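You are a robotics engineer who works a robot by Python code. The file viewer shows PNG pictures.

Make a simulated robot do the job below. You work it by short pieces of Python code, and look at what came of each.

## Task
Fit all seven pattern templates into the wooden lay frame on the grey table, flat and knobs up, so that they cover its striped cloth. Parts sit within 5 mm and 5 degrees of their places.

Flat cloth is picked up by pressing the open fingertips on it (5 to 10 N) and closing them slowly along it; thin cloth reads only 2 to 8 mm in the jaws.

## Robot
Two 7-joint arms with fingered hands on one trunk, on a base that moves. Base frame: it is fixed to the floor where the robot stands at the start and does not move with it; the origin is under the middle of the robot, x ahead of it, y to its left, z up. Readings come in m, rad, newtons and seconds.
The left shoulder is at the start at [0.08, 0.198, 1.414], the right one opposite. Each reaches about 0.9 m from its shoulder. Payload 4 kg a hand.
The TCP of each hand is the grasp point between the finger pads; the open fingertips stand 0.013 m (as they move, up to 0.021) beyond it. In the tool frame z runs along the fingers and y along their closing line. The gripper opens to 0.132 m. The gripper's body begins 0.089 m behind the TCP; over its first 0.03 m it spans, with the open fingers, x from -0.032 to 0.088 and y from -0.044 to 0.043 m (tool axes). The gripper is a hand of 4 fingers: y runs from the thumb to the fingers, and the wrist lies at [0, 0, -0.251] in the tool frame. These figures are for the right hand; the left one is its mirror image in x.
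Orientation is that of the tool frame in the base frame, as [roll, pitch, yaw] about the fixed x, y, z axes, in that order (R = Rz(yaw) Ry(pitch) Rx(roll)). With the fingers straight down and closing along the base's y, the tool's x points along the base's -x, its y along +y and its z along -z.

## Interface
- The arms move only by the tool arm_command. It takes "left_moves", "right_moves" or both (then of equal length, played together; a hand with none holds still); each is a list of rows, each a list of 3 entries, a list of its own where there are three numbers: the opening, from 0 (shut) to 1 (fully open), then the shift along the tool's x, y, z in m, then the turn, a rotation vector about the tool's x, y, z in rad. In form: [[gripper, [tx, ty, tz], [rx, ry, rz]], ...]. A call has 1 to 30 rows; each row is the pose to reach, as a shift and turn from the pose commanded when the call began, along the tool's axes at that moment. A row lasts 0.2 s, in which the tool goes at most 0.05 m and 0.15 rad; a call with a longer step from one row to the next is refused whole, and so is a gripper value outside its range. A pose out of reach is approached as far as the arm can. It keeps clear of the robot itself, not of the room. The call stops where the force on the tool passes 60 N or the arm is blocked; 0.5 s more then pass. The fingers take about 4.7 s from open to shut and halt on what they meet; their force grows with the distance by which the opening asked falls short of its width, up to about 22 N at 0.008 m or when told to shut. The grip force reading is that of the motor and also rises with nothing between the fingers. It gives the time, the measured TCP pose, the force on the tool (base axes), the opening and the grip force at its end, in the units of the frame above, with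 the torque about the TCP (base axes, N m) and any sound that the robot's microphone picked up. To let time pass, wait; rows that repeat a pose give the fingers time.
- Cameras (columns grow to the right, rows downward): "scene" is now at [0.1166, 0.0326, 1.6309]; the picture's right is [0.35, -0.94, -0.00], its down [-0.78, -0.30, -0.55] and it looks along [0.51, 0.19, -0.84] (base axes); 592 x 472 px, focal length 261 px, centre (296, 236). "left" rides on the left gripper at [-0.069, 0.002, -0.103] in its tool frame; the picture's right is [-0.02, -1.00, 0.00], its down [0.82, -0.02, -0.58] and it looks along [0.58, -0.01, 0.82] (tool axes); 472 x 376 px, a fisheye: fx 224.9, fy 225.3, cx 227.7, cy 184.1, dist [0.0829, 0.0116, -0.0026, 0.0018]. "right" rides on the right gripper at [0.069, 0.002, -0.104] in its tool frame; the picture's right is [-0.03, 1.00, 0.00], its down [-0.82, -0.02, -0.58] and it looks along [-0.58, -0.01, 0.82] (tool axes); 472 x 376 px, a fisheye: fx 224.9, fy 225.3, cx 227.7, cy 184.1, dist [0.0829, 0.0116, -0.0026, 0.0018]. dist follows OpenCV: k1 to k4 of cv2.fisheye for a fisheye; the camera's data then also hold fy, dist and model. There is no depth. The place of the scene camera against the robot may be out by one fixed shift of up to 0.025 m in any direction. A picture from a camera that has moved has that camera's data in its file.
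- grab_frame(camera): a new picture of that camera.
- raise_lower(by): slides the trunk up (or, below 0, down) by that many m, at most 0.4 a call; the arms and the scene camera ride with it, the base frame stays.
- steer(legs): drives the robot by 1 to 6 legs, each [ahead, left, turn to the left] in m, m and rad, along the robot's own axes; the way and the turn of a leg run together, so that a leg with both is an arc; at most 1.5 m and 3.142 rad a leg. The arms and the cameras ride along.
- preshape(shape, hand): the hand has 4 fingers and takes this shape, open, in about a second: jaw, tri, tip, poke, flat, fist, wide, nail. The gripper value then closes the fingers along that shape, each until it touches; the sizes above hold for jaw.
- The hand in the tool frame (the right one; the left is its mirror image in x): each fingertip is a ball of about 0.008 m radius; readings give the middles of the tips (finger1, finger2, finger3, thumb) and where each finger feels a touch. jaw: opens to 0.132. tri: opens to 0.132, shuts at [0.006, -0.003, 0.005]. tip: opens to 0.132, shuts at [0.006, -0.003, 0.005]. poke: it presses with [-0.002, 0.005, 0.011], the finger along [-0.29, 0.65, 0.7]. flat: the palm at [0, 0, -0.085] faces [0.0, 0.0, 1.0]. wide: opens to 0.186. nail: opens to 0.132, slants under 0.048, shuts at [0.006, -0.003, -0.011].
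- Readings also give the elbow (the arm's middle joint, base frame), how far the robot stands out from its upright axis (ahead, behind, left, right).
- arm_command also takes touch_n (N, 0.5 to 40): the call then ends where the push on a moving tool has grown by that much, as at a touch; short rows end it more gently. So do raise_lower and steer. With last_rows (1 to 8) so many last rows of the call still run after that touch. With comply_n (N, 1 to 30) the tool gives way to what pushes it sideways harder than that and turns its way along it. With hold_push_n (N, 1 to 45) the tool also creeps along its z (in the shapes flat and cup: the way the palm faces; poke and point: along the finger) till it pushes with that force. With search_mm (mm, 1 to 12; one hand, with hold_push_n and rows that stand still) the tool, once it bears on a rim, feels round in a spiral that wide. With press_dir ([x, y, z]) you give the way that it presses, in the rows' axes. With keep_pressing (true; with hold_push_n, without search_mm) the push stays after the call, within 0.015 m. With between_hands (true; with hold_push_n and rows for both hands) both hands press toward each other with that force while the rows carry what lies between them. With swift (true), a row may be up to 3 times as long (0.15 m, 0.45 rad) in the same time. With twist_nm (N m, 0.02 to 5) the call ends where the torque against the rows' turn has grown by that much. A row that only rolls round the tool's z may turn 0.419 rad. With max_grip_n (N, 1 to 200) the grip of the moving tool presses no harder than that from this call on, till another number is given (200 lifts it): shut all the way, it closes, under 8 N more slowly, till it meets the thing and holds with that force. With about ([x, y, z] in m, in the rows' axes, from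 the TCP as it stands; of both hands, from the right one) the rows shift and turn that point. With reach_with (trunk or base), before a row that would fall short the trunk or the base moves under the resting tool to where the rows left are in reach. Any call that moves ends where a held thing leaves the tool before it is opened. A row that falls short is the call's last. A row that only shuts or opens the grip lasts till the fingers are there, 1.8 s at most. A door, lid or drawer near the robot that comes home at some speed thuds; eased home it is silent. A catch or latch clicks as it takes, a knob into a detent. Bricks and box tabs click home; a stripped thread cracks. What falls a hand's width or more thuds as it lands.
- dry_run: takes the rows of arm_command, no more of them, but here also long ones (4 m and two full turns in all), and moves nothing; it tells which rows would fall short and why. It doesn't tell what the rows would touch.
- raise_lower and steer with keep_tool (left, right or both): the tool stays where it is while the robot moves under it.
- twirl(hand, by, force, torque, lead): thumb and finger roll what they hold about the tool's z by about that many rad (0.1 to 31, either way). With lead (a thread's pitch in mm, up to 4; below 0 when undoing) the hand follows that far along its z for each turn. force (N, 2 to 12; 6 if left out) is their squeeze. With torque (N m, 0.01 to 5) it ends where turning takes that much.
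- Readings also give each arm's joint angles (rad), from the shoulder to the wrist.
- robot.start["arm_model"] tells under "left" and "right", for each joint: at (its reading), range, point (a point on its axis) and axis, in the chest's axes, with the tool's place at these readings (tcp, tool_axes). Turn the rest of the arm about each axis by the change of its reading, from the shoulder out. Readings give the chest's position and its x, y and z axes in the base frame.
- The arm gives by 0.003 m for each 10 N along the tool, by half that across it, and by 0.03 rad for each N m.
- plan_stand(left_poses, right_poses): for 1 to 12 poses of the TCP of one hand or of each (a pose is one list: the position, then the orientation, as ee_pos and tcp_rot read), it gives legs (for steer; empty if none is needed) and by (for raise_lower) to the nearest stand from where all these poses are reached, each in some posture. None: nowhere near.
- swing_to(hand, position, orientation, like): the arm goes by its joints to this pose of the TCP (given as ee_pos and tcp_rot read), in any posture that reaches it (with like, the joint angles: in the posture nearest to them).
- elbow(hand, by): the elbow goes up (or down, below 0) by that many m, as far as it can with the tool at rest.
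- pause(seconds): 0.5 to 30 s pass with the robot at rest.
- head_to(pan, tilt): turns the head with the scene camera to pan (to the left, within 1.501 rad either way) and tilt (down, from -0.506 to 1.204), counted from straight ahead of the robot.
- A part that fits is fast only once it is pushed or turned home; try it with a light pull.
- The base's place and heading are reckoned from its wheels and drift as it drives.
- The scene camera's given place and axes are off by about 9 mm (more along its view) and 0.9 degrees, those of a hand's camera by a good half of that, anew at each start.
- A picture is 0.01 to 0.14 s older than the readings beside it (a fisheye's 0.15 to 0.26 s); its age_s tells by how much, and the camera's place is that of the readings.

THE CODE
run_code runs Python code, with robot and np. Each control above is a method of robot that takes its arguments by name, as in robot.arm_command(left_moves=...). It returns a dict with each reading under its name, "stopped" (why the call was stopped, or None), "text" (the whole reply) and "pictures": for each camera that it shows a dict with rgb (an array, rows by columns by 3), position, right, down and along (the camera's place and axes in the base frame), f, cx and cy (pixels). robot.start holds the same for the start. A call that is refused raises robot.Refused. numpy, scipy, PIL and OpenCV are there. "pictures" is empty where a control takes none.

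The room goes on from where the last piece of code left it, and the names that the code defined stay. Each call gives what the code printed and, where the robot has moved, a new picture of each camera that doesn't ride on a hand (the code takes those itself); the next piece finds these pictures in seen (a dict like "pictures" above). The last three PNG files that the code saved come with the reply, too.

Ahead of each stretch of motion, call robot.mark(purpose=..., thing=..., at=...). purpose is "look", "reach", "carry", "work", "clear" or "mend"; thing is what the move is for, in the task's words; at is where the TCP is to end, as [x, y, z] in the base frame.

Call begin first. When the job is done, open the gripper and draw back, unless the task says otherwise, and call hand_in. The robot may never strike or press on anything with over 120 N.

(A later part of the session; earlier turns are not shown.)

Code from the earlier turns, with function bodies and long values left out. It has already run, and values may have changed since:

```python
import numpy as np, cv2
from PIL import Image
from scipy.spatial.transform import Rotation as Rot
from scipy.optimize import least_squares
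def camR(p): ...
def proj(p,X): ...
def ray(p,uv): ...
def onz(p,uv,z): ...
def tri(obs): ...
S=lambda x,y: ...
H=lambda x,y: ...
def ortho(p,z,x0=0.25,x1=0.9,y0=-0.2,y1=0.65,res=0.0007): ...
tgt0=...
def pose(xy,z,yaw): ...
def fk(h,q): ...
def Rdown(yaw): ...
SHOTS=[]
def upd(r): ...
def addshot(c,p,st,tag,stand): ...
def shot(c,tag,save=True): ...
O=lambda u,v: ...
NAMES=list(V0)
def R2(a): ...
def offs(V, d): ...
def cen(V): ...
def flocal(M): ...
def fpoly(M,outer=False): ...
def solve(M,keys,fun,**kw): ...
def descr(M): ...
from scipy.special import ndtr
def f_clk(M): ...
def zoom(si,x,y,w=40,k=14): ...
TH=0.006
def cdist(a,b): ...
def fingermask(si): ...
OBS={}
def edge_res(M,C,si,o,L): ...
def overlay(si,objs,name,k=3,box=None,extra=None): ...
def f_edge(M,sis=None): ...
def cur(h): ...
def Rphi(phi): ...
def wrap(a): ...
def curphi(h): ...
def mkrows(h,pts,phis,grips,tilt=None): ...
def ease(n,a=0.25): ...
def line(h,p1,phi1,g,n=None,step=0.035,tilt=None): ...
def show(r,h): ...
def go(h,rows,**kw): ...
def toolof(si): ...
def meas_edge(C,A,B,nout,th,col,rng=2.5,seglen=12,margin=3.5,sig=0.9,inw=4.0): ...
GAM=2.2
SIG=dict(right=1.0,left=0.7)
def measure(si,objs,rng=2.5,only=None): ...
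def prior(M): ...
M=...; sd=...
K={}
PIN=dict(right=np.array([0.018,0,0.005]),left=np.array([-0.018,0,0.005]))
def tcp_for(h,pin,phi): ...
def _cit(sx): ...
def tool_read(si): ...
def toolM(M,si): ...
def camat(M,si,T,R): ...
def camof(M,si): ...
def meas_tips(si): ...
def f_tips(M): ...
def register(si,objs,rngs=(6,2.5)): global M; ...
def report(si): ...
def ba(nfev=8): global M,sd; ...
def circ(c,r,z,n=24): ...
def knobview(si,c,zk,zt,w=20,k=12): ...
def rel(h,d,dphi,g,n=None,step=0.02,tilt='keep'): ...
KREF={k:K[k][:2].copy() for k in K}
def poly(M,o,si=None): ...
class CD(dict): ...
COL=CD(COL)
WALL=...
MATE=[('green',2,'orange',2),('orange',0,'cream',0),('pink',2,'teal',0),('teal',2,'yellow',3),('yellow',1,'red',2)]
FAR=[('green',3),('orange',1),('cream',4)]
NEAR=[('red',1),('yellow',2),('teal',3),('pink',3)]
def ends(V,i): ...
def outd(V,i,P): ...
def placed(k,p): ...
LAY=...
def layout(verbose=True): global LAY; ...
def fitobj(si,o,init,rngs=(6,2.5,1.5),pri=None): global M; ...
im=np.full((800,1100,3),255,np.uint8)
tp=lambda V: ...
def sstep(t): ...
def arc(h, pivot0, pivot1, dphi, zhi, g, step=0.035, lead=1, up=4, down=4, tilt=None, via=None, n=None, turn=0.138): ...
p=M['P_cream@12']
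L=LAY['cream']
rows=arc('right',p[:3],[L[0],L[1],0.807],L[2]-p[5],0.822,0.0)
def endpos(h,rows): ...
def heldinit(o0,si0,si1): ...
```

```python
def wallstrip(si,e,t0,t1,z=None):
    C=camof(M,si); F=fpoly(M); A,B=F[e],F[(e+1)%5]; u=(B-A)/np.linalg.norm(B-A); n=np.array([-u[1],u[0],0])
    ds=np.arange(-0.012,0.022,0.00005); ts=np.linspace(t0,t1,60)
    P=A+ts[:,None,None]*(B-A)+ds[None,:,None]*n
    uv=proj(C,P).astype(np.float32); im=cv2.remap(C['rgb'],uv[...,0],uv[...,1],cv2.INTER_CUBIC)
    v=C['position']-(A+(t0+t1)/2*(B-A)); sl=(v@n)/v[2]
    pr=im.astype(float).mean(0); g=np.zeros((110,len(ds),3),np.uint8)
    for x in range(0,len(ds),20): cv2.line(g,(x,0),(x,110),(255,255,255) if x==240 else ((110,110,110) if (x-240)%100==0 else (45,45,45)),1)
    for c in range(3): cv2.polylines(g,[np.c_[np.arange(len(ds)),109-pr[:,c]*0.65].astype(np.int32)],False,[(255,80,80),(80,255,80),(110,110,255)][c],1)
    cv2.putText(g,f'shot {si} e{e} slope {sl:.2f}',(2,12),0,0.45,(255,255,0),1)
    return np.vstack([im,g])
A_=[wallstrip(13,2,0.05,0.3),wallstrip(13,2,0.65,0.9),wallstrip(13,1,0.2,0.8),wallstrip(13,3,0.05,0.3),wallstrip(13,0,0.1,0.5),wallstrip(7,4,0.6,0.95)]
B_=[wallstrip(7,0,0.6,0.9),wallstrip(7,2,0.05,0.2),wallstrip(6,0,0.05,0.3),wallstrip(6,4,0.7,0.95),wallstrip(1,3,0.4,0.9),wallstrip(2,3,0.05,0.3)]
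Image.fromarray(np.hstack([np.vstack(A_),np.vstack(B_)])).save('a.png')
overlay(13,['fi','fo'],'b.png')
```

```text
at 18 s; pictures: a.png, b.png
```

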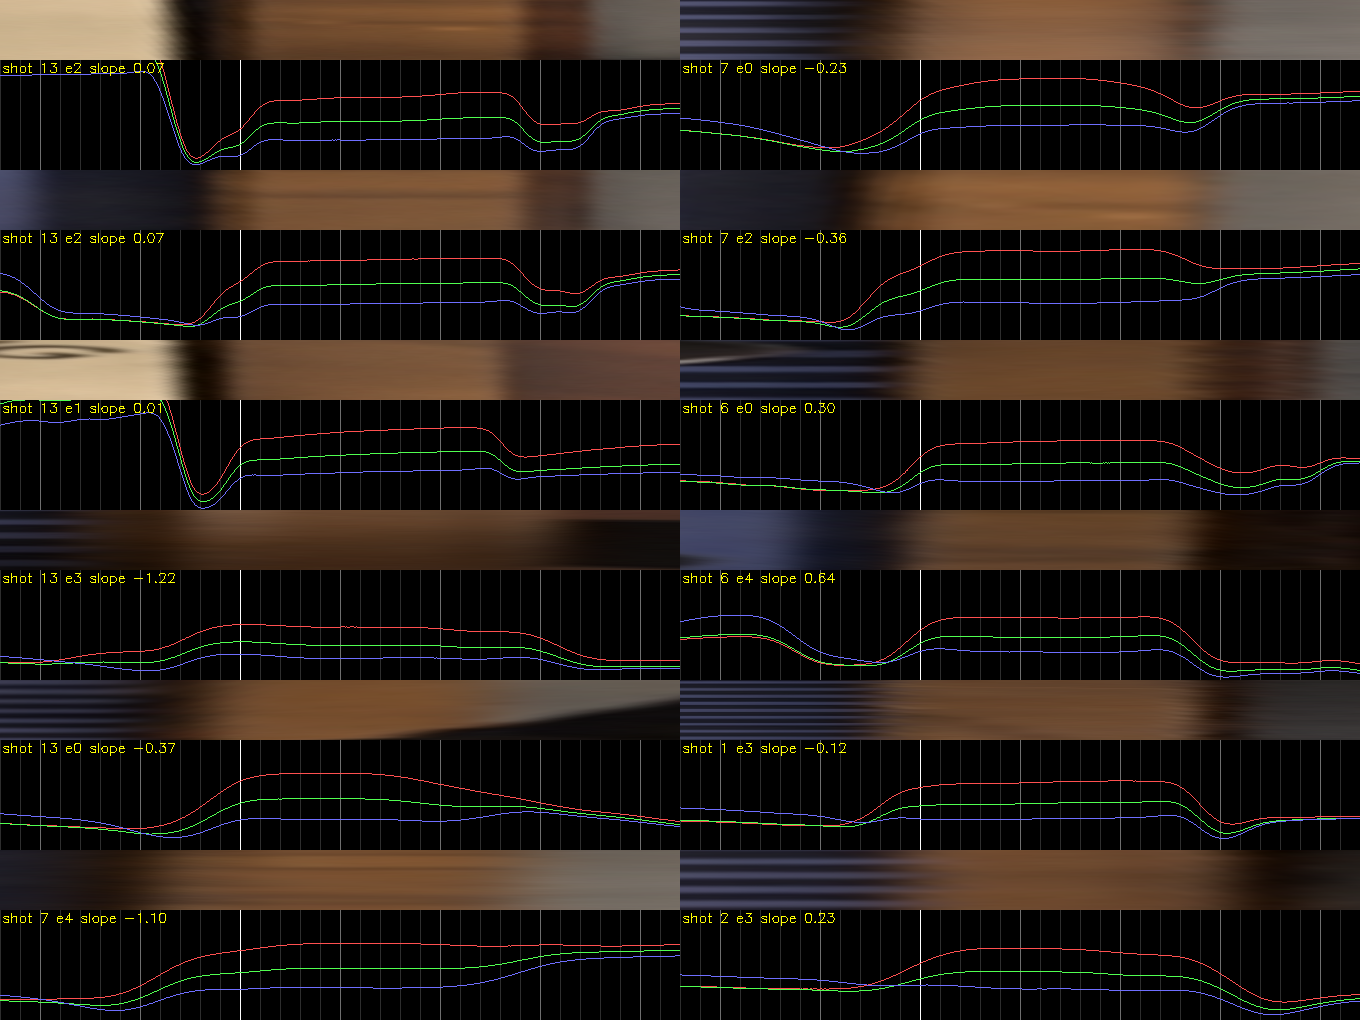

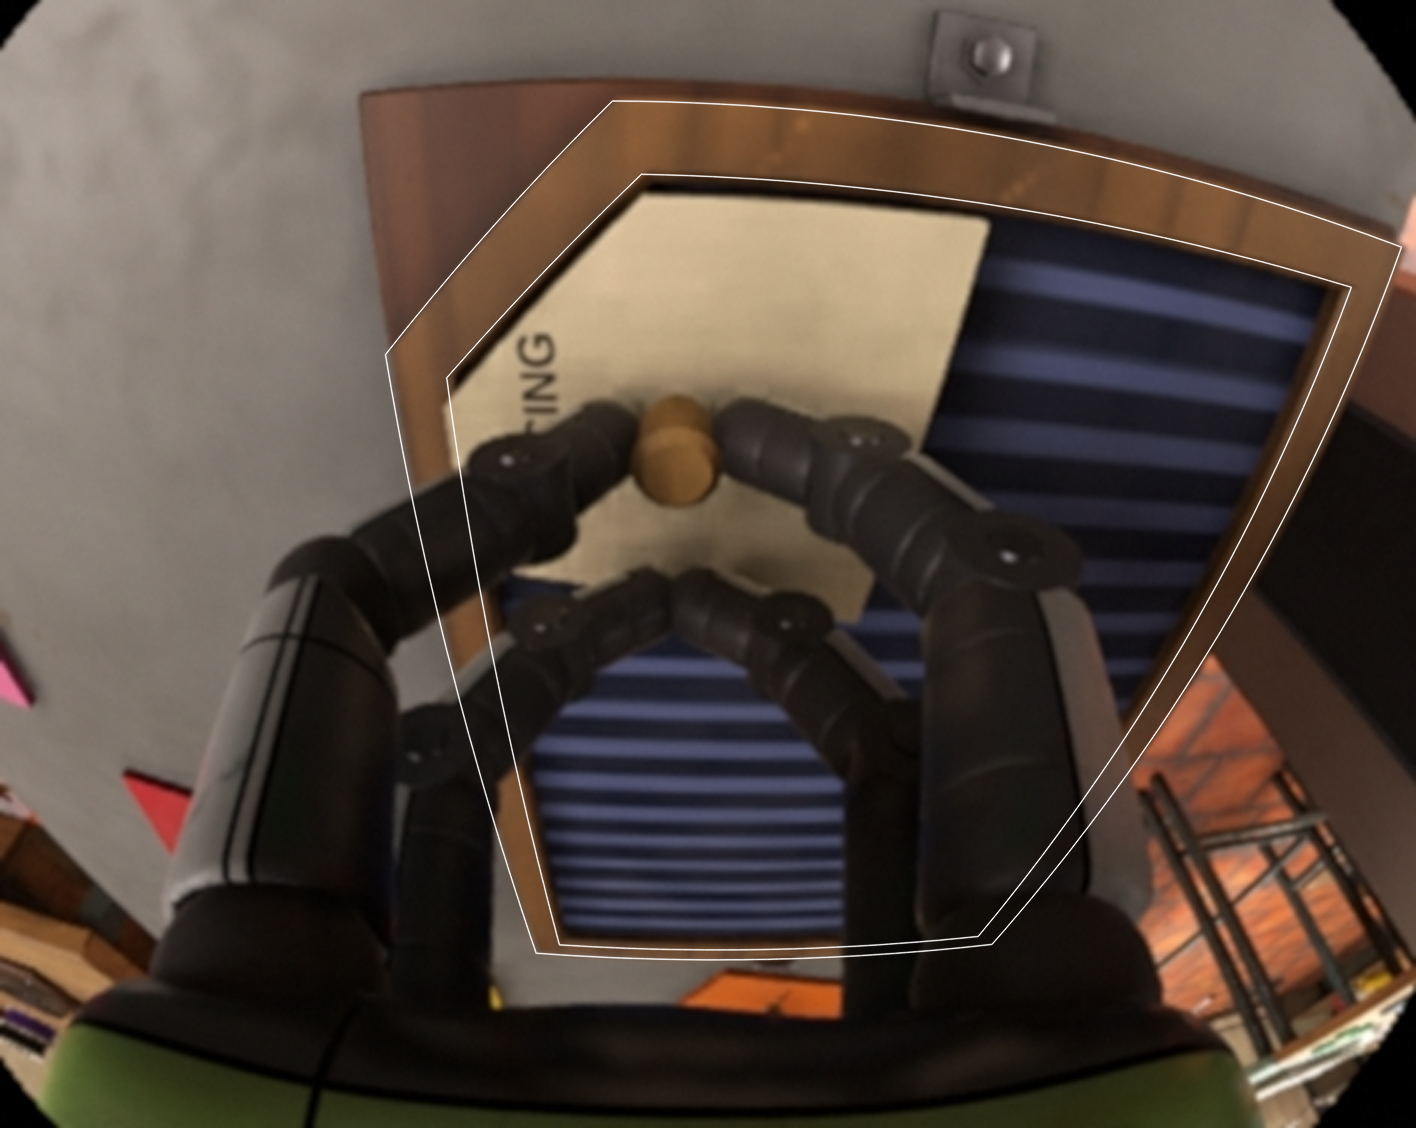

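```python
def stripfit(si,e,t0,t1,b0):
    C=camof(M,si); F=fpoly(M); A,B=F[e],F[(e+1)%5]; Ln=np.linalg.norm(B-A); u=(B-A)/Ln; n=np.array([-u[1],u[0],0])
    ys,xs=np.mgrid[0:300,0:472]; P=onz(C,np.stack([xs,ys],-1),A[2]); d=(P-A)@n*1000; t=(P-A)@u/Ln
    k=(t>t0)&(t<t1)&(d>b0[0]-2.2)&(d<b0[-1]+2.5); d=d[k]; I=(C['rgb'][:300][k]/255.)**2.2
    def f(x):
        Fs=[np.ones_like(d)]+[ndtr((d-b)/x[0]) for b in x[1:]]+[0*d]; X=np.stack([a-b for a,b in zip(Fs,Fs[1:])],1)
        return (X@np.linalg.lstsq(X,I,rcond=None)[0]-I).ravel()
    return least_squares(f,[0.6]+b0).x
print(stripfit(13,2,0.65,0.8,[-1.3,0.7,14,17.5]),stripfit(13,2,0.55,0.65,[-1.3,0.7,14,17.5]),stripfit(13,2,0.8,0.92,[-1.3,0.7,14,17.5]))
BEV=0.002
def meas_gen(C,A,B,nout,bnds,kgrids,col,rng=2.5,seglen=12,margin=3.5,sig=0.9,inw=4.0,maxw=4.0,outw=3.0,ctol=9):
    # bnds: list of (along nout, dz) of successive boundaries from the top face outward; kgrids: shade of the bands between them
    import itertools
    img=C['rgb']; hh,ww=img.shape[:2]
    ts=np.linspace(0,1,200); PP=A+ts[:,None]*(B-A); uv=proj(C,PP)
    front=((PP-C['position'])@C['along'])/np.linalg.norm(PP-C['position'],axis=1)>0.35
    ok=front&(uv[:,0]>6)&(uv[:,0]<ww-7)&(uv[:,1]>6)&(uv[:,1]<hh-7)&(np.hypot(uv[:,0]-ww/2,uv[:,1]-hh/2)<262)
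    sl=np.r_[0,np.cumsum(np.minimum(np.linalg.norm(np.diff(uv,axis=0),axis=1),50))]
    ok&=(sl>margin)&(sl<sl[-1]-margin)
    if ok.sum()<3: return []
    s0,s1=sl[ok].min(),sl[ok].max()
    if s1-s0<4: return []
    n=max(1,int(round((s1-s0)/seglen))); L=(s1-s0)/n; out=[]; KS=np.array(list(itertools.product(*kgrids)))
    for j in range(n):
        t=np.interp(s0+(j+.5)*L,sl,ts); P=A+t*(B-A); u=proj(C,P)
        tg=proj(C,P+1e-3*(B-A))-u; tg/=np.linalg.norm(tg); nn=np.array([-tg[1],tg[0]])
        if (proj(C,P+1e-4*nout)-u)@nn<0: nn=-nn
        ws=np.maximum.accumulate([(proj(C,P+a*nout+[0,0,b])-u)@nn for a,b in bnds]); w=ws[-1]
        wo=min(w,maxw); Rr=int(L/2+max(wo,-ws[0])+rng+6)
        xs,ys=np.meshgrid(np.arange(int(u[0])-Rr,int(u[0])+Rr+1),np.arange(int(u[1])-Rr,int(u[1])+Rr+1))
        dd=(xs-u[0])*nn[0]+(ys-u[1])*nn[1]; al=(xs-u[0])*tg[0]+(ys-u[1])*tg[1]
        base=(abs(al)<=L/2)&(xs>=0)&(xs<ww)&(ys>=0)&(ys<hh); oc=0; good=True
        for rr,st_ in ((rng,0.35),(0.6,0.05)):
            k=base&(dd>oc+ws[0]-inw-(rr-0.6))&(dd<oc+wo+outw+(rr-0.6)); d=dd[k]; I=255*(img[ys[k],xs[k]]/255.)**GAM
            if len(d)<20 or d.min()>oc-2.2 or d.max()<oc+2: good=False;break
            os_=oc+np.arange(-rr,rr+1e-6,st_); Fs=ndtr((d[None,None]-os_[None,:,None]-ws[:,None,None])/sig)
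            a=(1-Fs[0])[:,None]+np.einsum('kb,bon->okn',KS**GAM,Fs[:-1]-Fs[1:]); b=np.broadcast_to(Fs[-1][:,None],a.shape)
            X=np.stack([a,b],-1); G=np.einsum('okni,oknj->okij',X,X)+1e-5*np.eye(2); Y=np.einsum('okni,nc->okic',X,I)
            cf=np.linalg.solve(G,Y); err=(I**2).sum()-(cf*Y).sum((2,3)); io,ik=np.unravel_index(err.argmin(),err.shape); oc=os_[io]
            if rr==rng and io in(0,len(os_)-1): good=False;break
        if not good: continue
        ct,cb=cf[io,ik]; fit=X[io,ik]@cf[io,ik]; rms=np.sqrt(max(err.min(),0)/I.size); rel=rms/max(np.linalg.norm(fit-ct,axis=1).max(),1e-6)
        g_=lambda c:255*(np.maximum(c,1e-3)/255)**(1/GAM); ct,cb=g_(ct),g_(cb); con=np.linalg.norm(g_(fit)-ct,axis=1).max()
        if cdist(ct,col)>ctol or np.linalg.norm(ct)<0.42*np.linalg.norm(col) or con<22 or rel>0.075+2.5/con: continue
        out.append(dict(uv=u+oc*nn,n=nn,o=oc,w=w,ct=ct,cb=cb,k=KS[ik],rel=rel,P=P))
    return out
def fpoly(M,outer=False):
    V=flocal(M)
    if outer: V=offs(V,M['fdim'][4])
    return np.c_[V@R2(M['fpose'][2]).T+M['fpose'][:2],np.full(5,M['zf'][0]-(0 if outer else BEV))]
HELD={}
def polymask(si,o,grow=5):
    C=camof(M,si); Pn=poly(M,o); m=np.zeros(C['rgb'].shape[:2],np.uint8)
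    for dz in (0,-TH):
        PP=np.concatenate([Pn[i]+np.linspace(0,1,20)[:,None]*(Pn[(i+1)%len(Pn)]-Pn[i]) for i in range(len(Pn))])+[0,0,dz]
        cv2.fillPoly(m,[np.round(proj(C,PP)).astype(np.int32)],1)
    return cv2.dilate(m,cv2.getStructuringElement(cv2.MORPH_ELLIPSE,(2*grow+1,2*grow+1)))
def measure(si,objs,rng=2.5,only=None):
    C=camof(M,si); sg=SIG[SHOTS[si]['cam']]
    for o in objs:
        fm=fingermask(si).copy()
        if si in HELD and HELD[si]!=o: fm|=polymask(si,HELD[si])
        if o=='fi':
            for q in SHOTS[si].get('inframe',[]): fm|=polymask(si,q,7)
        Pn=poly(M,o,si); L=[]
        for i in range(len(Pn)):
            if only is not None and i not in only: continue
            A,B=Pn[i],Pn[(i+1)%len(Pn)]; e=(B-A)/np.linalg.norm(B-A); n=np.array([-e[1],e[0],0])*(-1 if o=='fi' else 1)
            if o=='fi': D=meas_gen(C,A,B,n,[(-BEV,BEV),(0,0),(0,-0.004)],[[0.7,0.85,1.0],[0.25,0.4,0.55]],COL[o],rng=rng,sig=sg,inw=3,seglen=14)
            elif o=='fo': D=meas_gen(C,A,B,n,[(0,0),(0.003 if i!=1 else 0,-0.006),(0.003 if i!=1 else 0,-0.015 if i!=1 else -0.006)],[[0.3,0.45,0.6,0.75],[0.3,0.45]],COL[o],rng=rng,sig=sg,inw=3,seglen=14)
            else: D=meas_gen(C,A,B,n,[(0,0),(0,-TH)],[np.arange(0.15,0.86,0.1)],COL[o],rng=rng,sig=sg)
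            for d in D:
                if fm[int(np.clip(d['uv'][1],0,375)),int(np.clip(d['uv'][0],0,471))]: continue
                d['e']=i; d['sd']=0.6 if o in('fi','fo') else (0.25 if d['w']<0.3 else 0.35); L.append(d)
        OBS[(si,o)]=L
def f_edge(M,sis=None):
    r=[]; Cs={}
    for (si,o),L in OBS.items():
        if not L or (sis is not None and si not in sis) or HELD.get(si)==o: continue
        if si not in Cs: Cs[si]=camof(M,si)
        r.append(edge_res(M,Cs[si],si,o,L)/np.array([d['sd'] for d in L]))
    return np.concatenate(r+prior(M))
def prior(M):
    r=[M['c_left']/np.r_[[.004]*3,[.007]*3],M['c_right']/np.r_[[.004]*3,[.007]*3],M['stand']/[.008,.008,.012],[(M['fdim'][4]-0.0152)/0.0002]]
    r+=[M[k]/np.r_[[.0006]*3,[.0015]*3] for k in M if k[0]=='s' and k[1:].isdigit()]
    return r
def ba(nfev=8):
    global M,sd
    M0=dict(M); skip={'c_scene'}|{'P_'+o for o in HELD.values()}; keys=[k for k in M if k not in skip]
    M,sd,res=solve(M,keys,lambda N:np.concatenate([f_edge(N),f_tips(N)]+[(N[k]-M0[k]).ravel()/(0.004 if k[0]!='P' else 0.02) for k in keys if k[0] in 'VPz']),loss='soft_l1',f_scale=1.0,max_nfev=nfev)
    print('BA rms',round(np.sqrt(np.mean(res.fun**2)),3),len(res.fun),'tips',round(np.std(f_tips(M))*1.2,2))
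    for k in ['fpose','fdim','zt','zf','zp','c_left','c_right']:
        if k in M: print('  ',k,M[k],sd[k])
HELD[12]='cream@12'
M['fdim']=M['fdim']+[-0.003,-0.003,-0.001,-0.001,0.0018]
fitobj(13,'cream@13',heldinit('cream@12',12,13)); HELD[13]='cream@13'
VIS={si:NAMES+['fi','fo'] for si in [1,2,3,4,6,7,9,10]}; VIS[11]=['cream','red','pink','teal']; VIS[12]=['red','pink','teal']; VIS[13]=['fi','fo','red','pink','orange']
for it in range(2):
    for si in VIS: measure(si,VIS[si],rng=3 if it==0 else 1.8)
    ba()
for si in [1,2,3,4,6,7,13]: report(si)
layout()
fitobj(13,'cream@13',heldinit('cream@12',12,13))
overlay(13,VIS[13]+['cream@13'],'b.png')
```

```text
[ 0.5475 -1.118   0.7454 14.1097 17.7939] [ 0.4936 -1.1279  0.6487 14.0956 17.7068] [ 0.5978 -1.0512  0.8212 14.1365 17.906 ]
cream@13 pos [0.5611 0.0912 0.8079] ang [-0.9   0.14 98.17] sd [0.06 0.04 0.17] [0.58 0.28 0.09] n 22
BA rms 0.587 1201 tips 0.44
   fpose [ 0.5118  0.2117 -0.0701] [0.0004 0.0004 0.0015]
   fdim [0.2125 0.3226 0.0412 0.0415 0.0146] [0.0005 0.0005 0.0004 0.0003 0.0001]
   zt [0.7854] [0.0006]
   zf [0.7944] [0.0006]
   c_left [-0.0063 -0.0003  0.0006 -0.0003 -0.0043 -0.0078] [0.0003 0.0004 0.0006 0.0019 0.0017 0.0015]
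   c_right [ 0.0028 -0.0013 -0.002   0.0006  0.0033 -0.0054] [0.0002 0.0003 0.0005 0.0013 0.0012 0.0013]
BA rms 0.562 1210 tips 0.44
   fpose [ 0.5117  0.2116 -0.0704] [0.0004 0.0004 0.0015]
   fdim [0.2128 0.3228 0.0413 0.0416 0.0145] [0.0005 0.0005 0.0004 0.0003 0.0001]
   zt [0.7854] [0.0006]
   zf [0.7944] [0.0006]
   c_left [-0.0063 -0.0003  0.0006 -0.0003 -0.0042 -0.0075] [0.0003 0.0004 0.0006 0.0018 0.0015 0.0015]
   c_right [ 0.0027 -0.0013 -0.002   0.0006  0.0035 -0.0056] [0.0002 0.0003 0.0005 0.0012 0.0012 0.0013]
   1 orange e1:n2 w2.4 +0.04/0.03 | e2:n3 w0.0 -0.00/0.04 | e3:n2 w0.0 +0.03/0.03 |
   1 fi e2:n7 w1.8 +0.17/0.10 | e3:n15 w0.4 +0.32/0.15 | e4:n4 w1.1 +0.42/0.15 |
   1 fo e2:n4 w0.0 +0.33/0.04 | e3:n17 w1.5 +0.26/0.13 | e4:n4 w0.5 +0.28/0.07 |
   pose corr [-0.0001  0.0002 -0.0002  0.0001  0.0002 -0.0004]
   2 pink e0:n1 w0.0 -0.04/0.00 | e1:n1 w1.5 -0.03/0.00 | e2:n1 w1.8 -0.14/0.00 |
   2 cream e0:n2 w0.0 +0.02/0.02 | e1:n1 w1.5 +0.12/0.00 | e2:n1 w2.0 +0.01/0.00 |
   2 teal e0:n2 w0.0 -0.08/0.04 | e1:n2 w0.0 +0.03/0.04 | e2:n4 w2.0 -0.03/0.02 | e3:n1 w0.0 +0.10/0.00 |
   2 yellow e2:n1 w1.4 -0.35/0.00 | e3:n1 w0.0 +0.19/0.00 |
   2 orange e0:n1 w0.2 -0.11/0.00 | e1:n2 w2.2 +0.06/0.03 |
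   2 fi e1:n1 w0.4 -0.17/0.00 | e2:n6 w0.0 +0.11/0.12 | e3:n8 w0.0 +0.20/0.24 | e4:n6 w1.5 +0.96/0.28 |
   2 fo e0:n1 w0.0 +0.01/0.00 | e1:n1 w0.0 -0.07/0.00 | e2:n5 w5.2 -0.15/0.10 | e3:n10 w3.4 +0.16/0.13 | e4:n4 w0.0 +0.23/0.09 |
   pose corr [ 0.0001 -0.0002  0.0002  0.0003 -0.0001  0.0001]
   3 red e1:n2 w0.0 +0.01/0.00 | e2:n6 w0.8 -0.03/0.03 |
   3 cream e2:n1 w0.0 -0.10/0.00 | e3:n2 w0.9 -0.17/0.02 | e4:n3 w2.8 +0.11/0.02 |
   3 yellow e1:n3 w0.0 -0.03/0.10 | e2:n5 w0.0 -0.03/0.03 | e3:n2 w0.0 -0.16/0.01 |
   3 orange e0:n5 w1.4 -0.09/0.05 | e1:n4 w0.0 -0.04/0.03 | e2:n3 w0.0 -0.08/0.05 | e3:n5 w0.1 -0.03/0.02 |
   3 fi e0:n9 w0.0 -0.02/0.27 | e1:n1 w1.4 +0.23/0.00 | e2:n4 w1.6 -0.22/0.44 | e4:n8 w0.0 +0.01/0.16 |
   3 fo e0:n10 w3.4 -0.07/0.12 | e1:n1 w0.0 +0.08/0.00 | e2:n3 w0.0 +0.20/0.04 | e3:n3 w0.0 +0.46/0.06 | e4:n8 w5.2 +0.24/0.09 |
   pose corr [-0.0013 -0.0007  0.0007 -0.0001  0.0002 -0.0003]
   4 red e0:n1 w0.0 -0.03/0.00 | e1:n3 w1.7 +0.01/0.04 | e2:n1 w1.6 -0.31/0.00 |
   4 pink e0:n4 w0.0 -0.09/0.09 | e1:n1 w0.4 -0.02/0.00 | e2:n4 w2.0 +0.01/0.04 | e3:n2 w0.0 -0.03/0.03 |
   4 cream e0:n4 w0.0 -0.01/0.05 | e1:n1 w0.0 -0.00/0.00 | e2:n1 w1.2 +0.14/0.00 | e3:n3 w1.4 -0.00/0.02 | e4:n4 w0.0 -0.01/0.01 |
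   4 teal e0:n3 w0.0 +0.04/0.12 | e2:n3 w1.9 +0.00/0.07 | e3:n2 w1.1 +0.01/0.01 |
   4 green e0:n2 w0.0 +0.13/0.01 | e1:n5 w0.0 -0.02/0.03 | e2:n4 w0.0 +0.04/0.05 | e3:n7 w1.8 +0.06/0.05 |
   4 yellow e1:n1 w2.1 +0.14/0.00 | e2:n2 w0.7 +0.13/0.02 | e3:n2 w0.0 +0.04/0.00 |
   4 orange e0:n3 w1.5 +0.19/0.06 | e1:n3 w2.4 +0.00/0.04 | e3:n2 w0.0 +0.11/0.02 |
   4 fi e0:n13 w0.4 -0.35/0.40 | e1:n3 w0.6 -0.52/0.57 | e2:n3 w0.7 -0.66/0.19 | e4:n7 w1.6 +0.08/0.12 |
   4 fo e0:n13 w1.2 -0.29/0.11 | e1:n3 w0.0 -0.01/0.05 | e2:n2 w0.9 +0.18/0.02 | e4:n4 w0.0 +0.33/0.04 |
   pose corr [-0.002   0.0006  0.0003 -0.0003 -0.0005  0.    ]
   6 red e2:n5 w1.6 -0.01/0.02 |
   6 yellow e1:n4 w0.0 -0.02/0.01 | e2:n8 w0.0 -0.02/0.04 | e3:n2 w0.0 -0.00/0.01 |
   6 orange e0:n6 w2.6 -0.01/0.07 | e1:n5 w0.0 -0.00/0.02 | e2:n4 w0.0 +0.04/0.04 | e3:n6 w0.1 -0.01/0.04 |
   6 fi e0:n7 w0.0 -0.06/0.18 | e2:n2 w1.9 -0.26/0.28 | e4:n6 w0.0 +0.07/0.15 |
   6 fo e0:n9 w5.7 -0.19/0.15 | e2:n2 w0.0 -0.23/0.15 | e3:n2 w0.0 -0.73/0.95 | e4:n9 w8.7 +0.08/0.09 |
   pose corr [ 0.0004 -0.0008 -0.0004 -0.0002 -0.0002  0.0018]
   7 red e1:n1 w2.6 +0.11/0.00 |
   7 pink e0:n3 w0.0 -0.04/0.04 | e1:n1 w0.7 +0.02/0.00 | e2:n5 w2.9 +0.05/0.03 | e3:n2 w0.0 -0.03/0.03 |
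   7 cream e0:n5 w0.0 +0.01/0.04 | e1:n1 w0.0 +0.01/0.00 | e2:n3 w2.1 +0.06/0.10 | e3:n4 w2.4 -0.03/0.04 | e4:n4 w0.0 -0.00/0.01 |
   7 teal e0:n2 w0.0 -0.04/0.05 | e2:n1 w2.9 -0.05/0.00 | e3:n2 w1.8 -0.09/0.01 |
   7 green e0:n3 w0.0 +0.05/0.08 | e1:n7 w0.0 +0.00/0.02 | e2:n4 w0.0 -0.01/0.03 | e3:n9 w3.1 -0.02/0.03 |
   7 yellow e1:n4 w3.0 +0.11/0.05 | e2:n2 w1.1 +0.20/0.02 | e3:n3 w0.0 +0.12/0.11 |
   7 fi e0:n16 w0.8 -0.70/0.32 | e1:n2 w1.1 +0.31/0.13 | e2:n3 w1.4 +0.69/0.09 | e4:n6 w2.5 +0.28/0.11 |
   7 fo e0:n17 w1.1 -0.47/0.11 | e1:n5 w0.0 +0.11/0.10 | e2:n1 w0.4 +0.26/0.00 | e4:n6 w0.0 +0.36/0.10 |
   pose corr [-0.0005  0.      0.0007  0.     -0.0007  0.0003]
   13 cream@13 e1:n1 w0.0 +1.43/0.00 | e2:n7 w0.3 -0.02/0.05 | e3:n9 w1.1 -1.53/0.09 | e4:n5 w0.0 -1.06/0.05 |
   13 fi e0:n2 w1.0 -0.98/0.03 | e2:n11 w0.0 +0.29/1.00 | e3:n10 w3.6 +0.34/0.27 | e4:n3 w2.5 +0.77/0.06 |
   13 fo e0:n2 w0.3 -0.26/0.01 | e1:n8 w0.0 -0.09/0.15 | e2:n17 w4.6 +0.31/0.52 | e3:n7 w0.0 +0.46/0.09 | e4:n4 w0.0 +0.08/0.06 |
   13 red e0:n1 w0.0 +0.08/0.00 | e1:n1 w3.9 -0.31/0.00 |
   13 orange e0:n1 w2.6 -0.16/0.00 | e1:n2 w3.2 +0.18/0.03 |
   pose corr [ 0.0006  0.0003  0.0001  0.0008  0.0004 -0.0002]
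gaps wall, between [1.4559 1.6274] [0.2057 0.2406]
[[1.5, 1.6], [1.3, 1.3], [1.6, 1.7], [1.6, 1.6], [1.1, 1.1], [1.8, 1.7], [1.4, 1.5], [1.7, 1.8], [1.7, 1.8], [-0.7, 1.4], [1.7, 1.9], [1.3, 1.6]]
[[1.6, 1.8], [1.7, 1.7], [1.6, 1.7], [1.7, 1.6], [1.6, 1.5]]
[[0.7, 0.6], [1.0, 0.9], [0.8, 0.6], [1.3, 1.1], [-0.1, -0.4], [1.3, 0.9], [1.1, 1.1]]
red [0.483  0.3241] 98.75
pink [0.4526 0.0852] -78.88
cream [0.5618 0.0914] 97.46
teal [0.4623 0.1697] -99.1
green [0.5869 0.3079] 92.0
yellow [0.4724 0.2465] -180.44
orange [0.5726 0.19  ] -76.47
cream@13 pos [0.5619 0.0919 0.8081] ang [-0.82 -0.02 98.16] sd [0.06 0.04 0.17] [0.56 0.27 0.09] n 22
at 18 s; pictures: b.png
```

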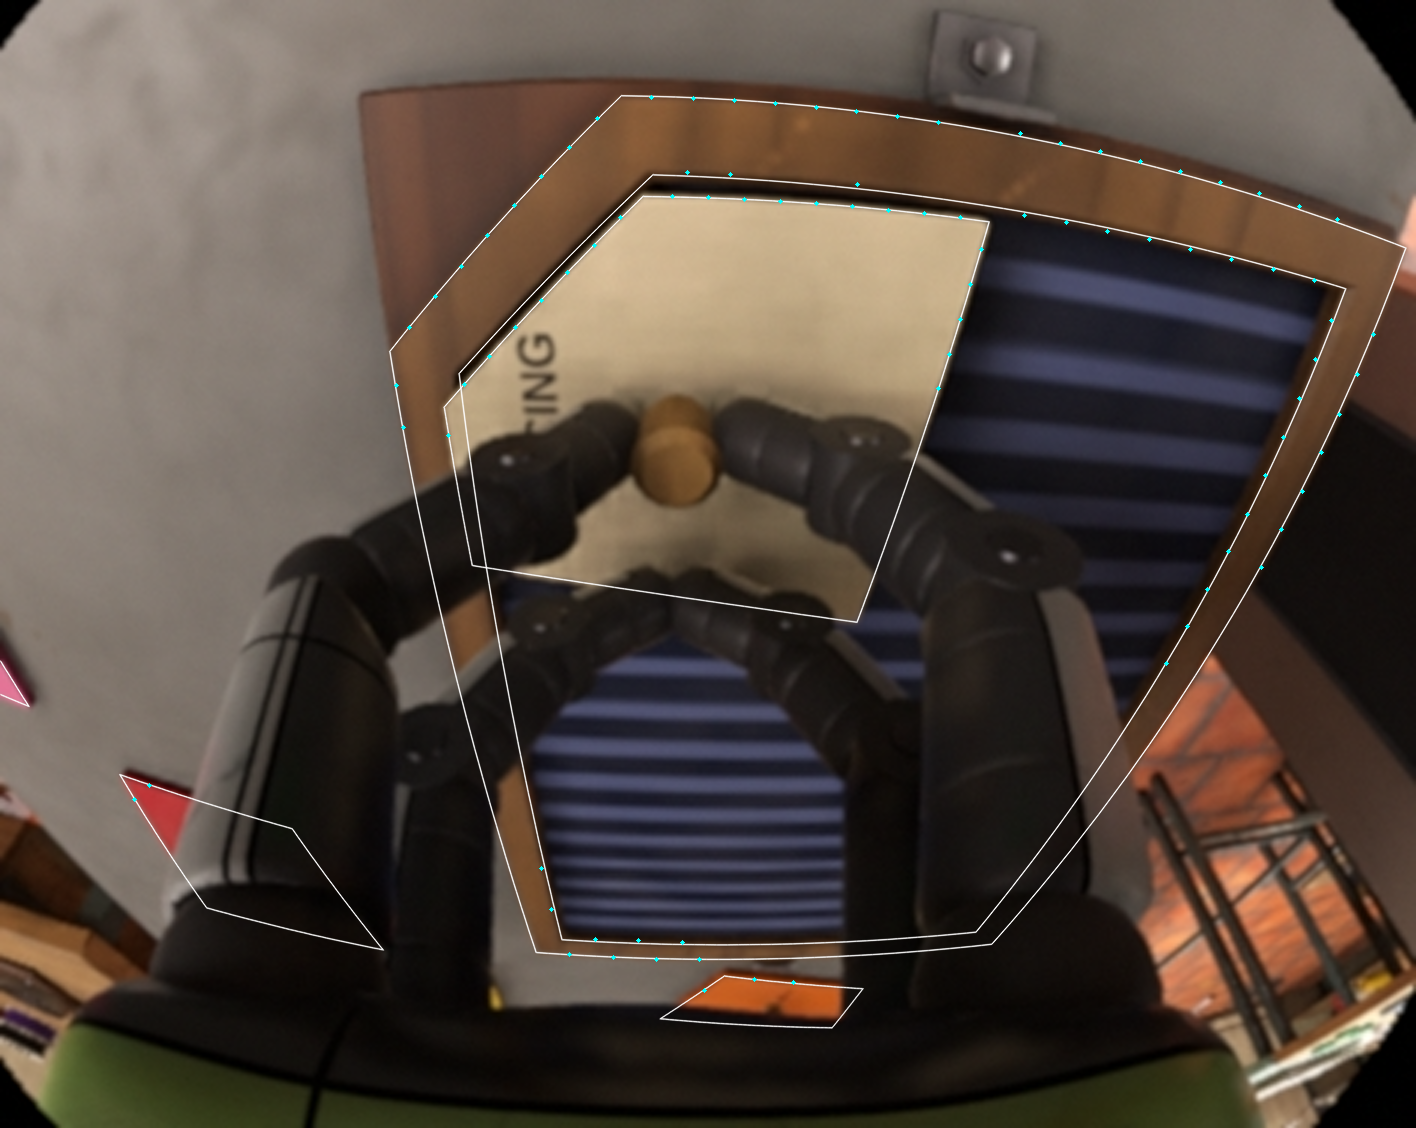

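```python
def lower_rows(h,p,target,dzs,g=0.0,nfix=1):
    p0=cur(h)[0]; ph0=curphi(h); d=np.array([target[0]-p[0],target[1]-p[1]]); da=wrap(target[2]-p[5])
    off=-(Rphi(ph0)@PIN[h])[:2]; pts=[];phs=[]
    for j,dz in enumerate(dzs):
        f=min(1,(j+1)/nfix); pts.append(p0+np.r_[f*d+R2(f*da)@off-off,-dz]); phs.append(ph0+f*da)
    print('correction mm',(d*1000).round(2),'deg',round(np.degrees(da),2))
    return mkrows(h,pts,phs,g,tilt='keep')
rows=lower_rows('right',M['P_cream@13'],LAY['cream'],[0.0035,0.007,0.0095,0.011,0.012,0.013,0.014,0.015,0.016,0.017,0.018])
go('right',rows,touch_n=3); shot('right','cream_down')
def process(si,name,prev,refs,pri=None):
    M.setdefault(f's{si}',np.zeros(6)); o=f'{name}@{si}'; po=f'{name}@{prev}'
    fitobj(si,o,heldinit(po,prev,si),pri=pri); HELD[si]=o; VIS[si]=refs
    T0,R0=toolM(M,si); register(si,refs,rngs=(4,1.8)); T1,R1=toolM(M,si)
    p=M['P_'+o].copy(); p[:3]=T1+R1@R0.T@(p[:3]-T0); p[3:]+=Rot.from_matrix(R1@R0.T).as_rotvec()
    p=fitobj(si,o,p,rngs=(2,1.5),pri=pri); L=LAY[name]
    print('off target mm',((p[:2]-L[:2])*1000).round(2),'deg',round(np.degrees(wrap(p[5]-L[2])),2),'knob in tool',R1.T@(p[:3]-T1))
    overlay(si,refs+[o],SHOTS[si]['cam']+'_fit.png'); return p
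process(14,'cream',13,['fi','fo','red','pink']);
```

```text
correction mm [-0.14 -0.57] deg -0.7
t 20.7 stopped stopped in row 11 (right hand): the force on the tool changed by as much as was asked; the commanded pose now lies on the row's line, as far along as the tool got pos [0.5636, 0.1064, 0.8098] rot [3.142, 0.0, -1.59] phi 88.9 F [0.2, -0.3, 0.2] T [-0.02, -0.01, 0.02] w 0.0059 gf 11.1
  tips [[0.0184, 0.0147, 0.0053], [-0.018, 0.0056, 0.0043], [-0.0175, -0.0051, 0.0036], [0.0178, -0.0106, 0.005]] q [-0.38, -0.89, 1.093, 1.539, 2.384, 2.166, -0.349] chest [0.255, 0.2104, 1.3087]
  > right_touch: [[0.0176, 0.0095, 0.0051], -, -, [0.0172, -0.0062, 0.0049]]
  > right joints allow a turn about the tool's z of: [3.491, -2.793]
  > stops so far: 1
  > stopped in row 11 (right hand): the force on the tool changed by as much as was asked; the commanded pose now lies on the row's line, as far along as the tool got
shot 14 right cream_down
cream@14 pos [0.561  0.0908 0.7895] ang [-0.01  3.52 97.84] sd [0.07 0.08 1.14] [0.65 1.51 0.13] n 21
   14 cream@14 e2:n7 w0.3 -0.10/0.09 | e3:n9 w1.1 -0.77/0.13 | e4:n5 w0.0 +0.05/0.04 |
   14 fi e0:n2 w1.2 -1.23/0.15 | e2:n7 w0.0 +0.99/0.16 | e3:n10 w4.0 +0.33/0.13 | e4:n3 w2.6 +0.63/0.13 |
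   14 fo e0:n3 w0.0 -0.55/0.23 | e1:n8 w0.0 -0.09/0.10 | e2:n19 w5.2 +0.31/0.33 | e3:n5 w0.0 +0.51/0.06 | e4:n4 w0.0 +0.07/0.08 |
   14 red e0:n1 w0.0 +0.26/0.00 | e1:n1 w4.1 -0.04/0.00 |
   pose corr [0.0003 0.0003 0.0007 0.     0.0013 0.0018]
cream@14 pos [0.5613 0.0912 0.7902] ang [ 0.02  3.63 97.96] sd [0.07 0.08 1.09] [0.65 1.45 0.12] n 21
off target mm [-0.48 -0.2 ] deg 0.49 knob in tool [0.0154 0.002  0.0198]
at 21 s; pictures: scene, right.png, right_fit.png
```

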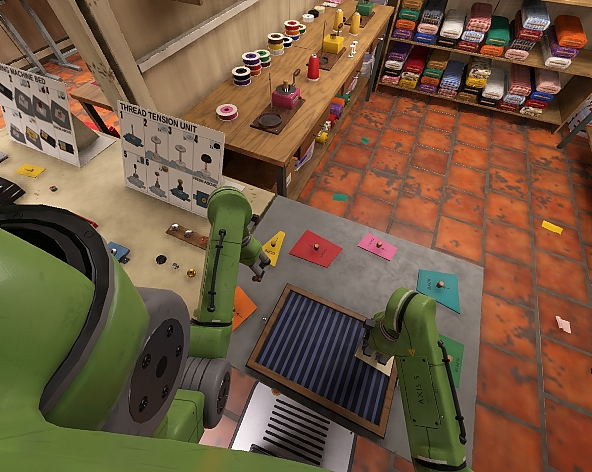

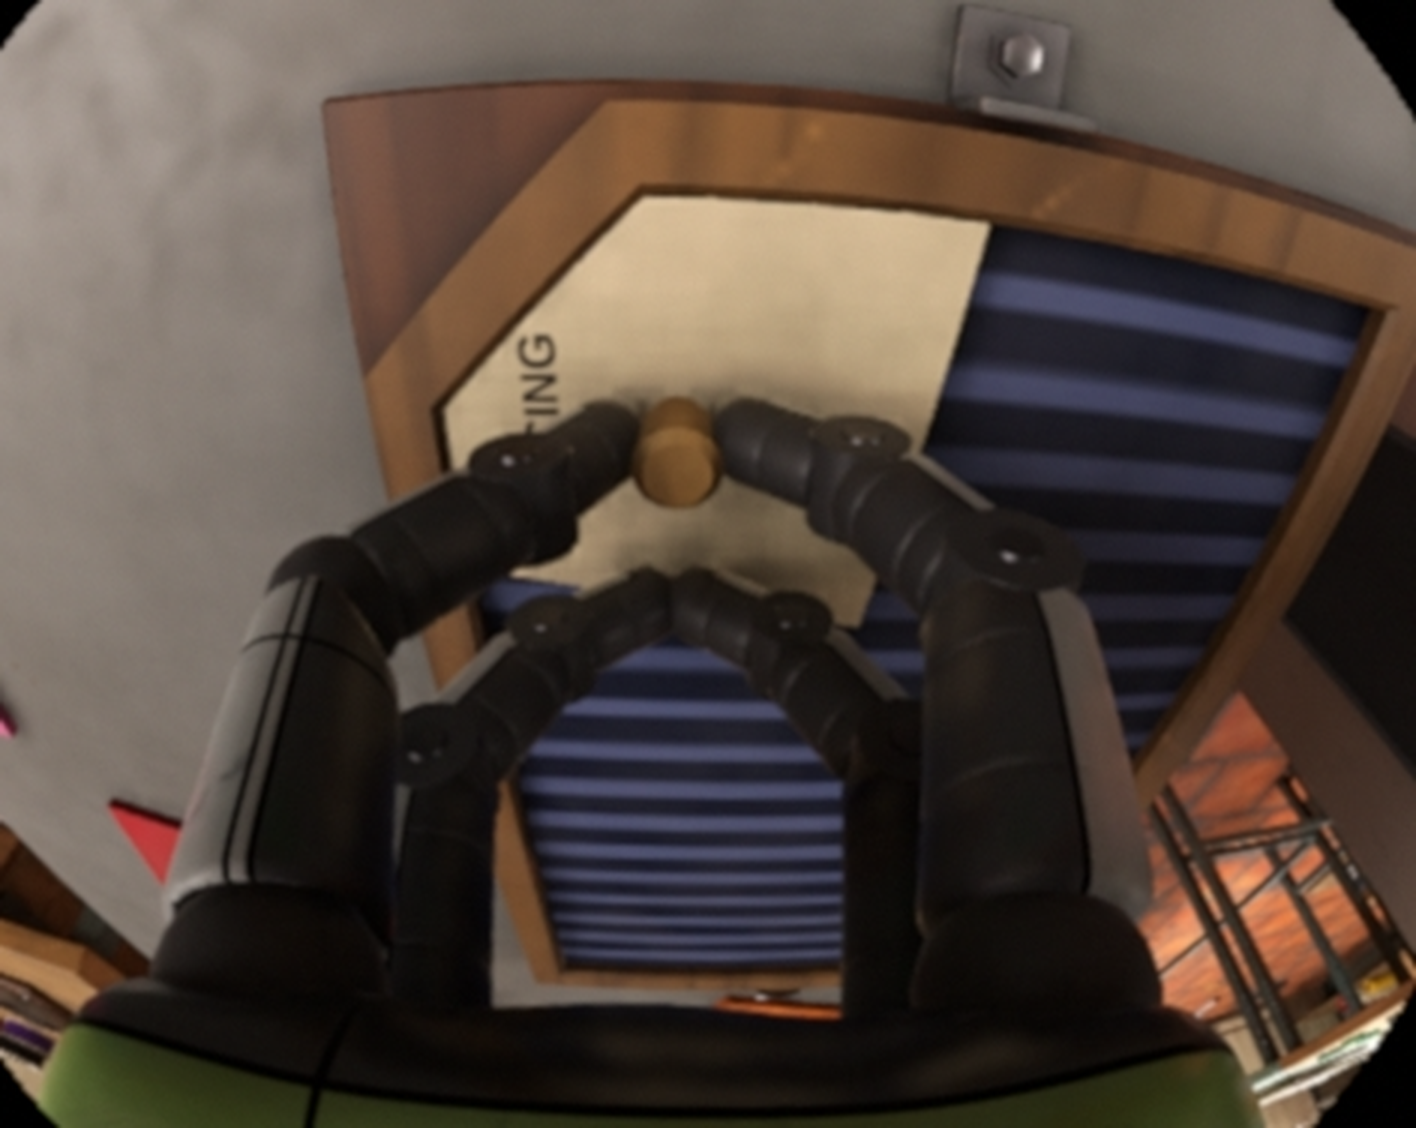

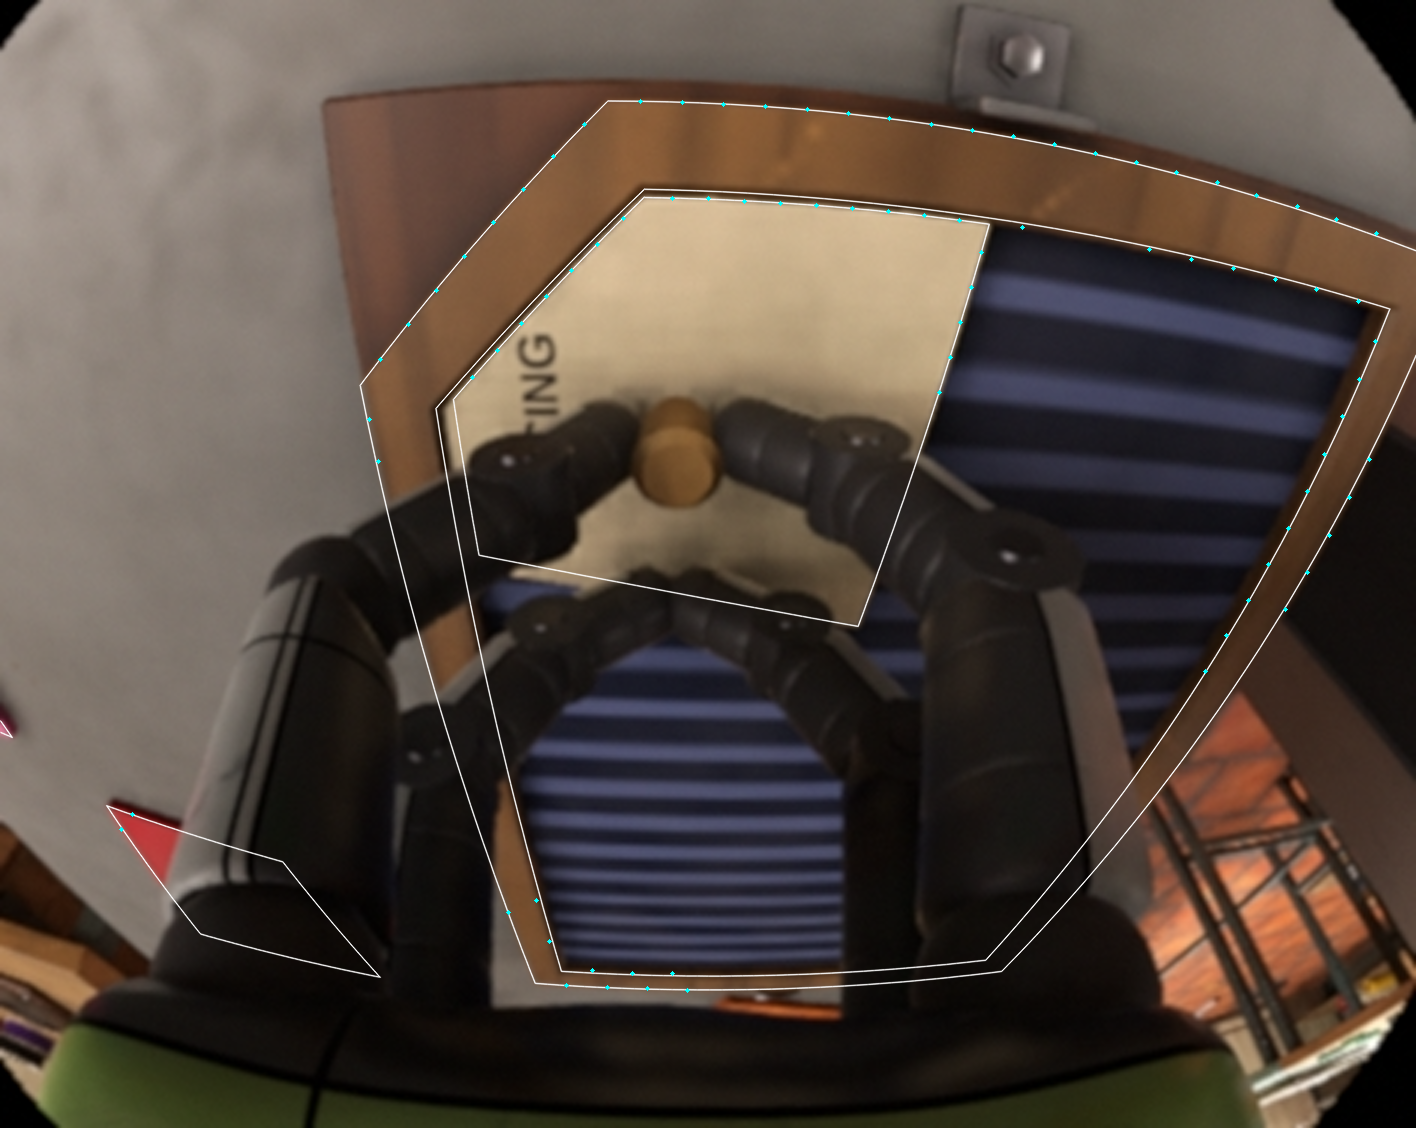

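```python
def release(h,name,g=0.26,up=0.026):
    p0=cur(h)[0]; ph=curphi(h)
    robot.mark(purpose='clear',thing=f'{name} pattern template',at=[float(v) for v in p0+[0,0,up]])
    rows=[[g,[0,0,0],[0,0,0]]]+mkrows(h,[p0+[0,0,up*f] for f in (0.25,0.7,1)],[ph]*3,g,tilt='keep')
    return go(h,rows)
def reach_rows(h,name,phi,zhi=0.845,g=0.26,**kw):
    p0,R0=cur(h); pin=p0+R0@PIN[h]
    return arc(h,pin,[*K[name][:2],0.826],np.radians(phi)-curphi(h),zhi,g,lead=0,up=3,**kw)
def reach(h,name,phi,**kw):
    rows=reach_rows(h,name,phi,**kw); t=robot.dry_run(**{h+'_moves':rows})['text']; print(len(rows),t.splitlines()[0])
    assert t.startswith('every row'),t
    robot.mark(purpose='reach',thing=f'knob of the {name} pattern template',at=[float(v) for v in endpos(h,rows)-[0,0,0.028]])
    return go(h,rows)
release('right','cream'); d=shot('right','cream_released',False); Image.fromarray(d['rgb']).resize((944,752),Image.LANCZOS).save('rel.png')
reach('right','pink',100,step=0.04); shot('right','pink_hover');
```

```text
t 22.9 stopped None pos [0.5614, 0.1063, 0.8373] rot [3.142, 0.001, -1.59] phi 88.9 F [-0.6, -0.2, 0.0] T [-0.01, 0.01, 0.01] w 0.0341 gf 0.1
  tips [[0.0178, 0.0245, 0.0051], [-0.0188, 0.0252, 0.0053], [-0.0175, -0.0252, 0.0056], [0.0184, -0.0251, 0.0051]] q [-0.384, -0.935, 1.168, 1.566, 2.328, 2.257, -0.403] chest [0.2549, 0.2103, 1.3087]
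  > right joints allow a turn about the tool's z of: [3.84, -2.618]
  > stops so far: 1
shot 15 right cream_released
11 every row is in reach
t 25.5 stopped None pos [0.8772, 0.1623, 0.8292] rot [3.132, 0.003, -1.403] phi 99.61 F [0.2, 0.5, 0.1] T [0.0, 0.0, 0.0] w 0.0345 gf 0.1
  tips [[0.0178, 0.0245, 0.0051], [-0.0179, 0.0244, 0.0064], [-0.0175, -0.0252, 0.0056], [0.0184, -0.0251, 0.0051]] q [-0.26, 0.565, 0.51, 0.492, 2.527, 1.913, -0.517] chest [0.257, 0.2115, 1.3084]
  > right joints allow a turn about the tool's z of: [3.491, -2.443]
  > stops so far: 1
shot 16 right pink_hover
at 26 s; pictures: scene, rel.png, right.png
```

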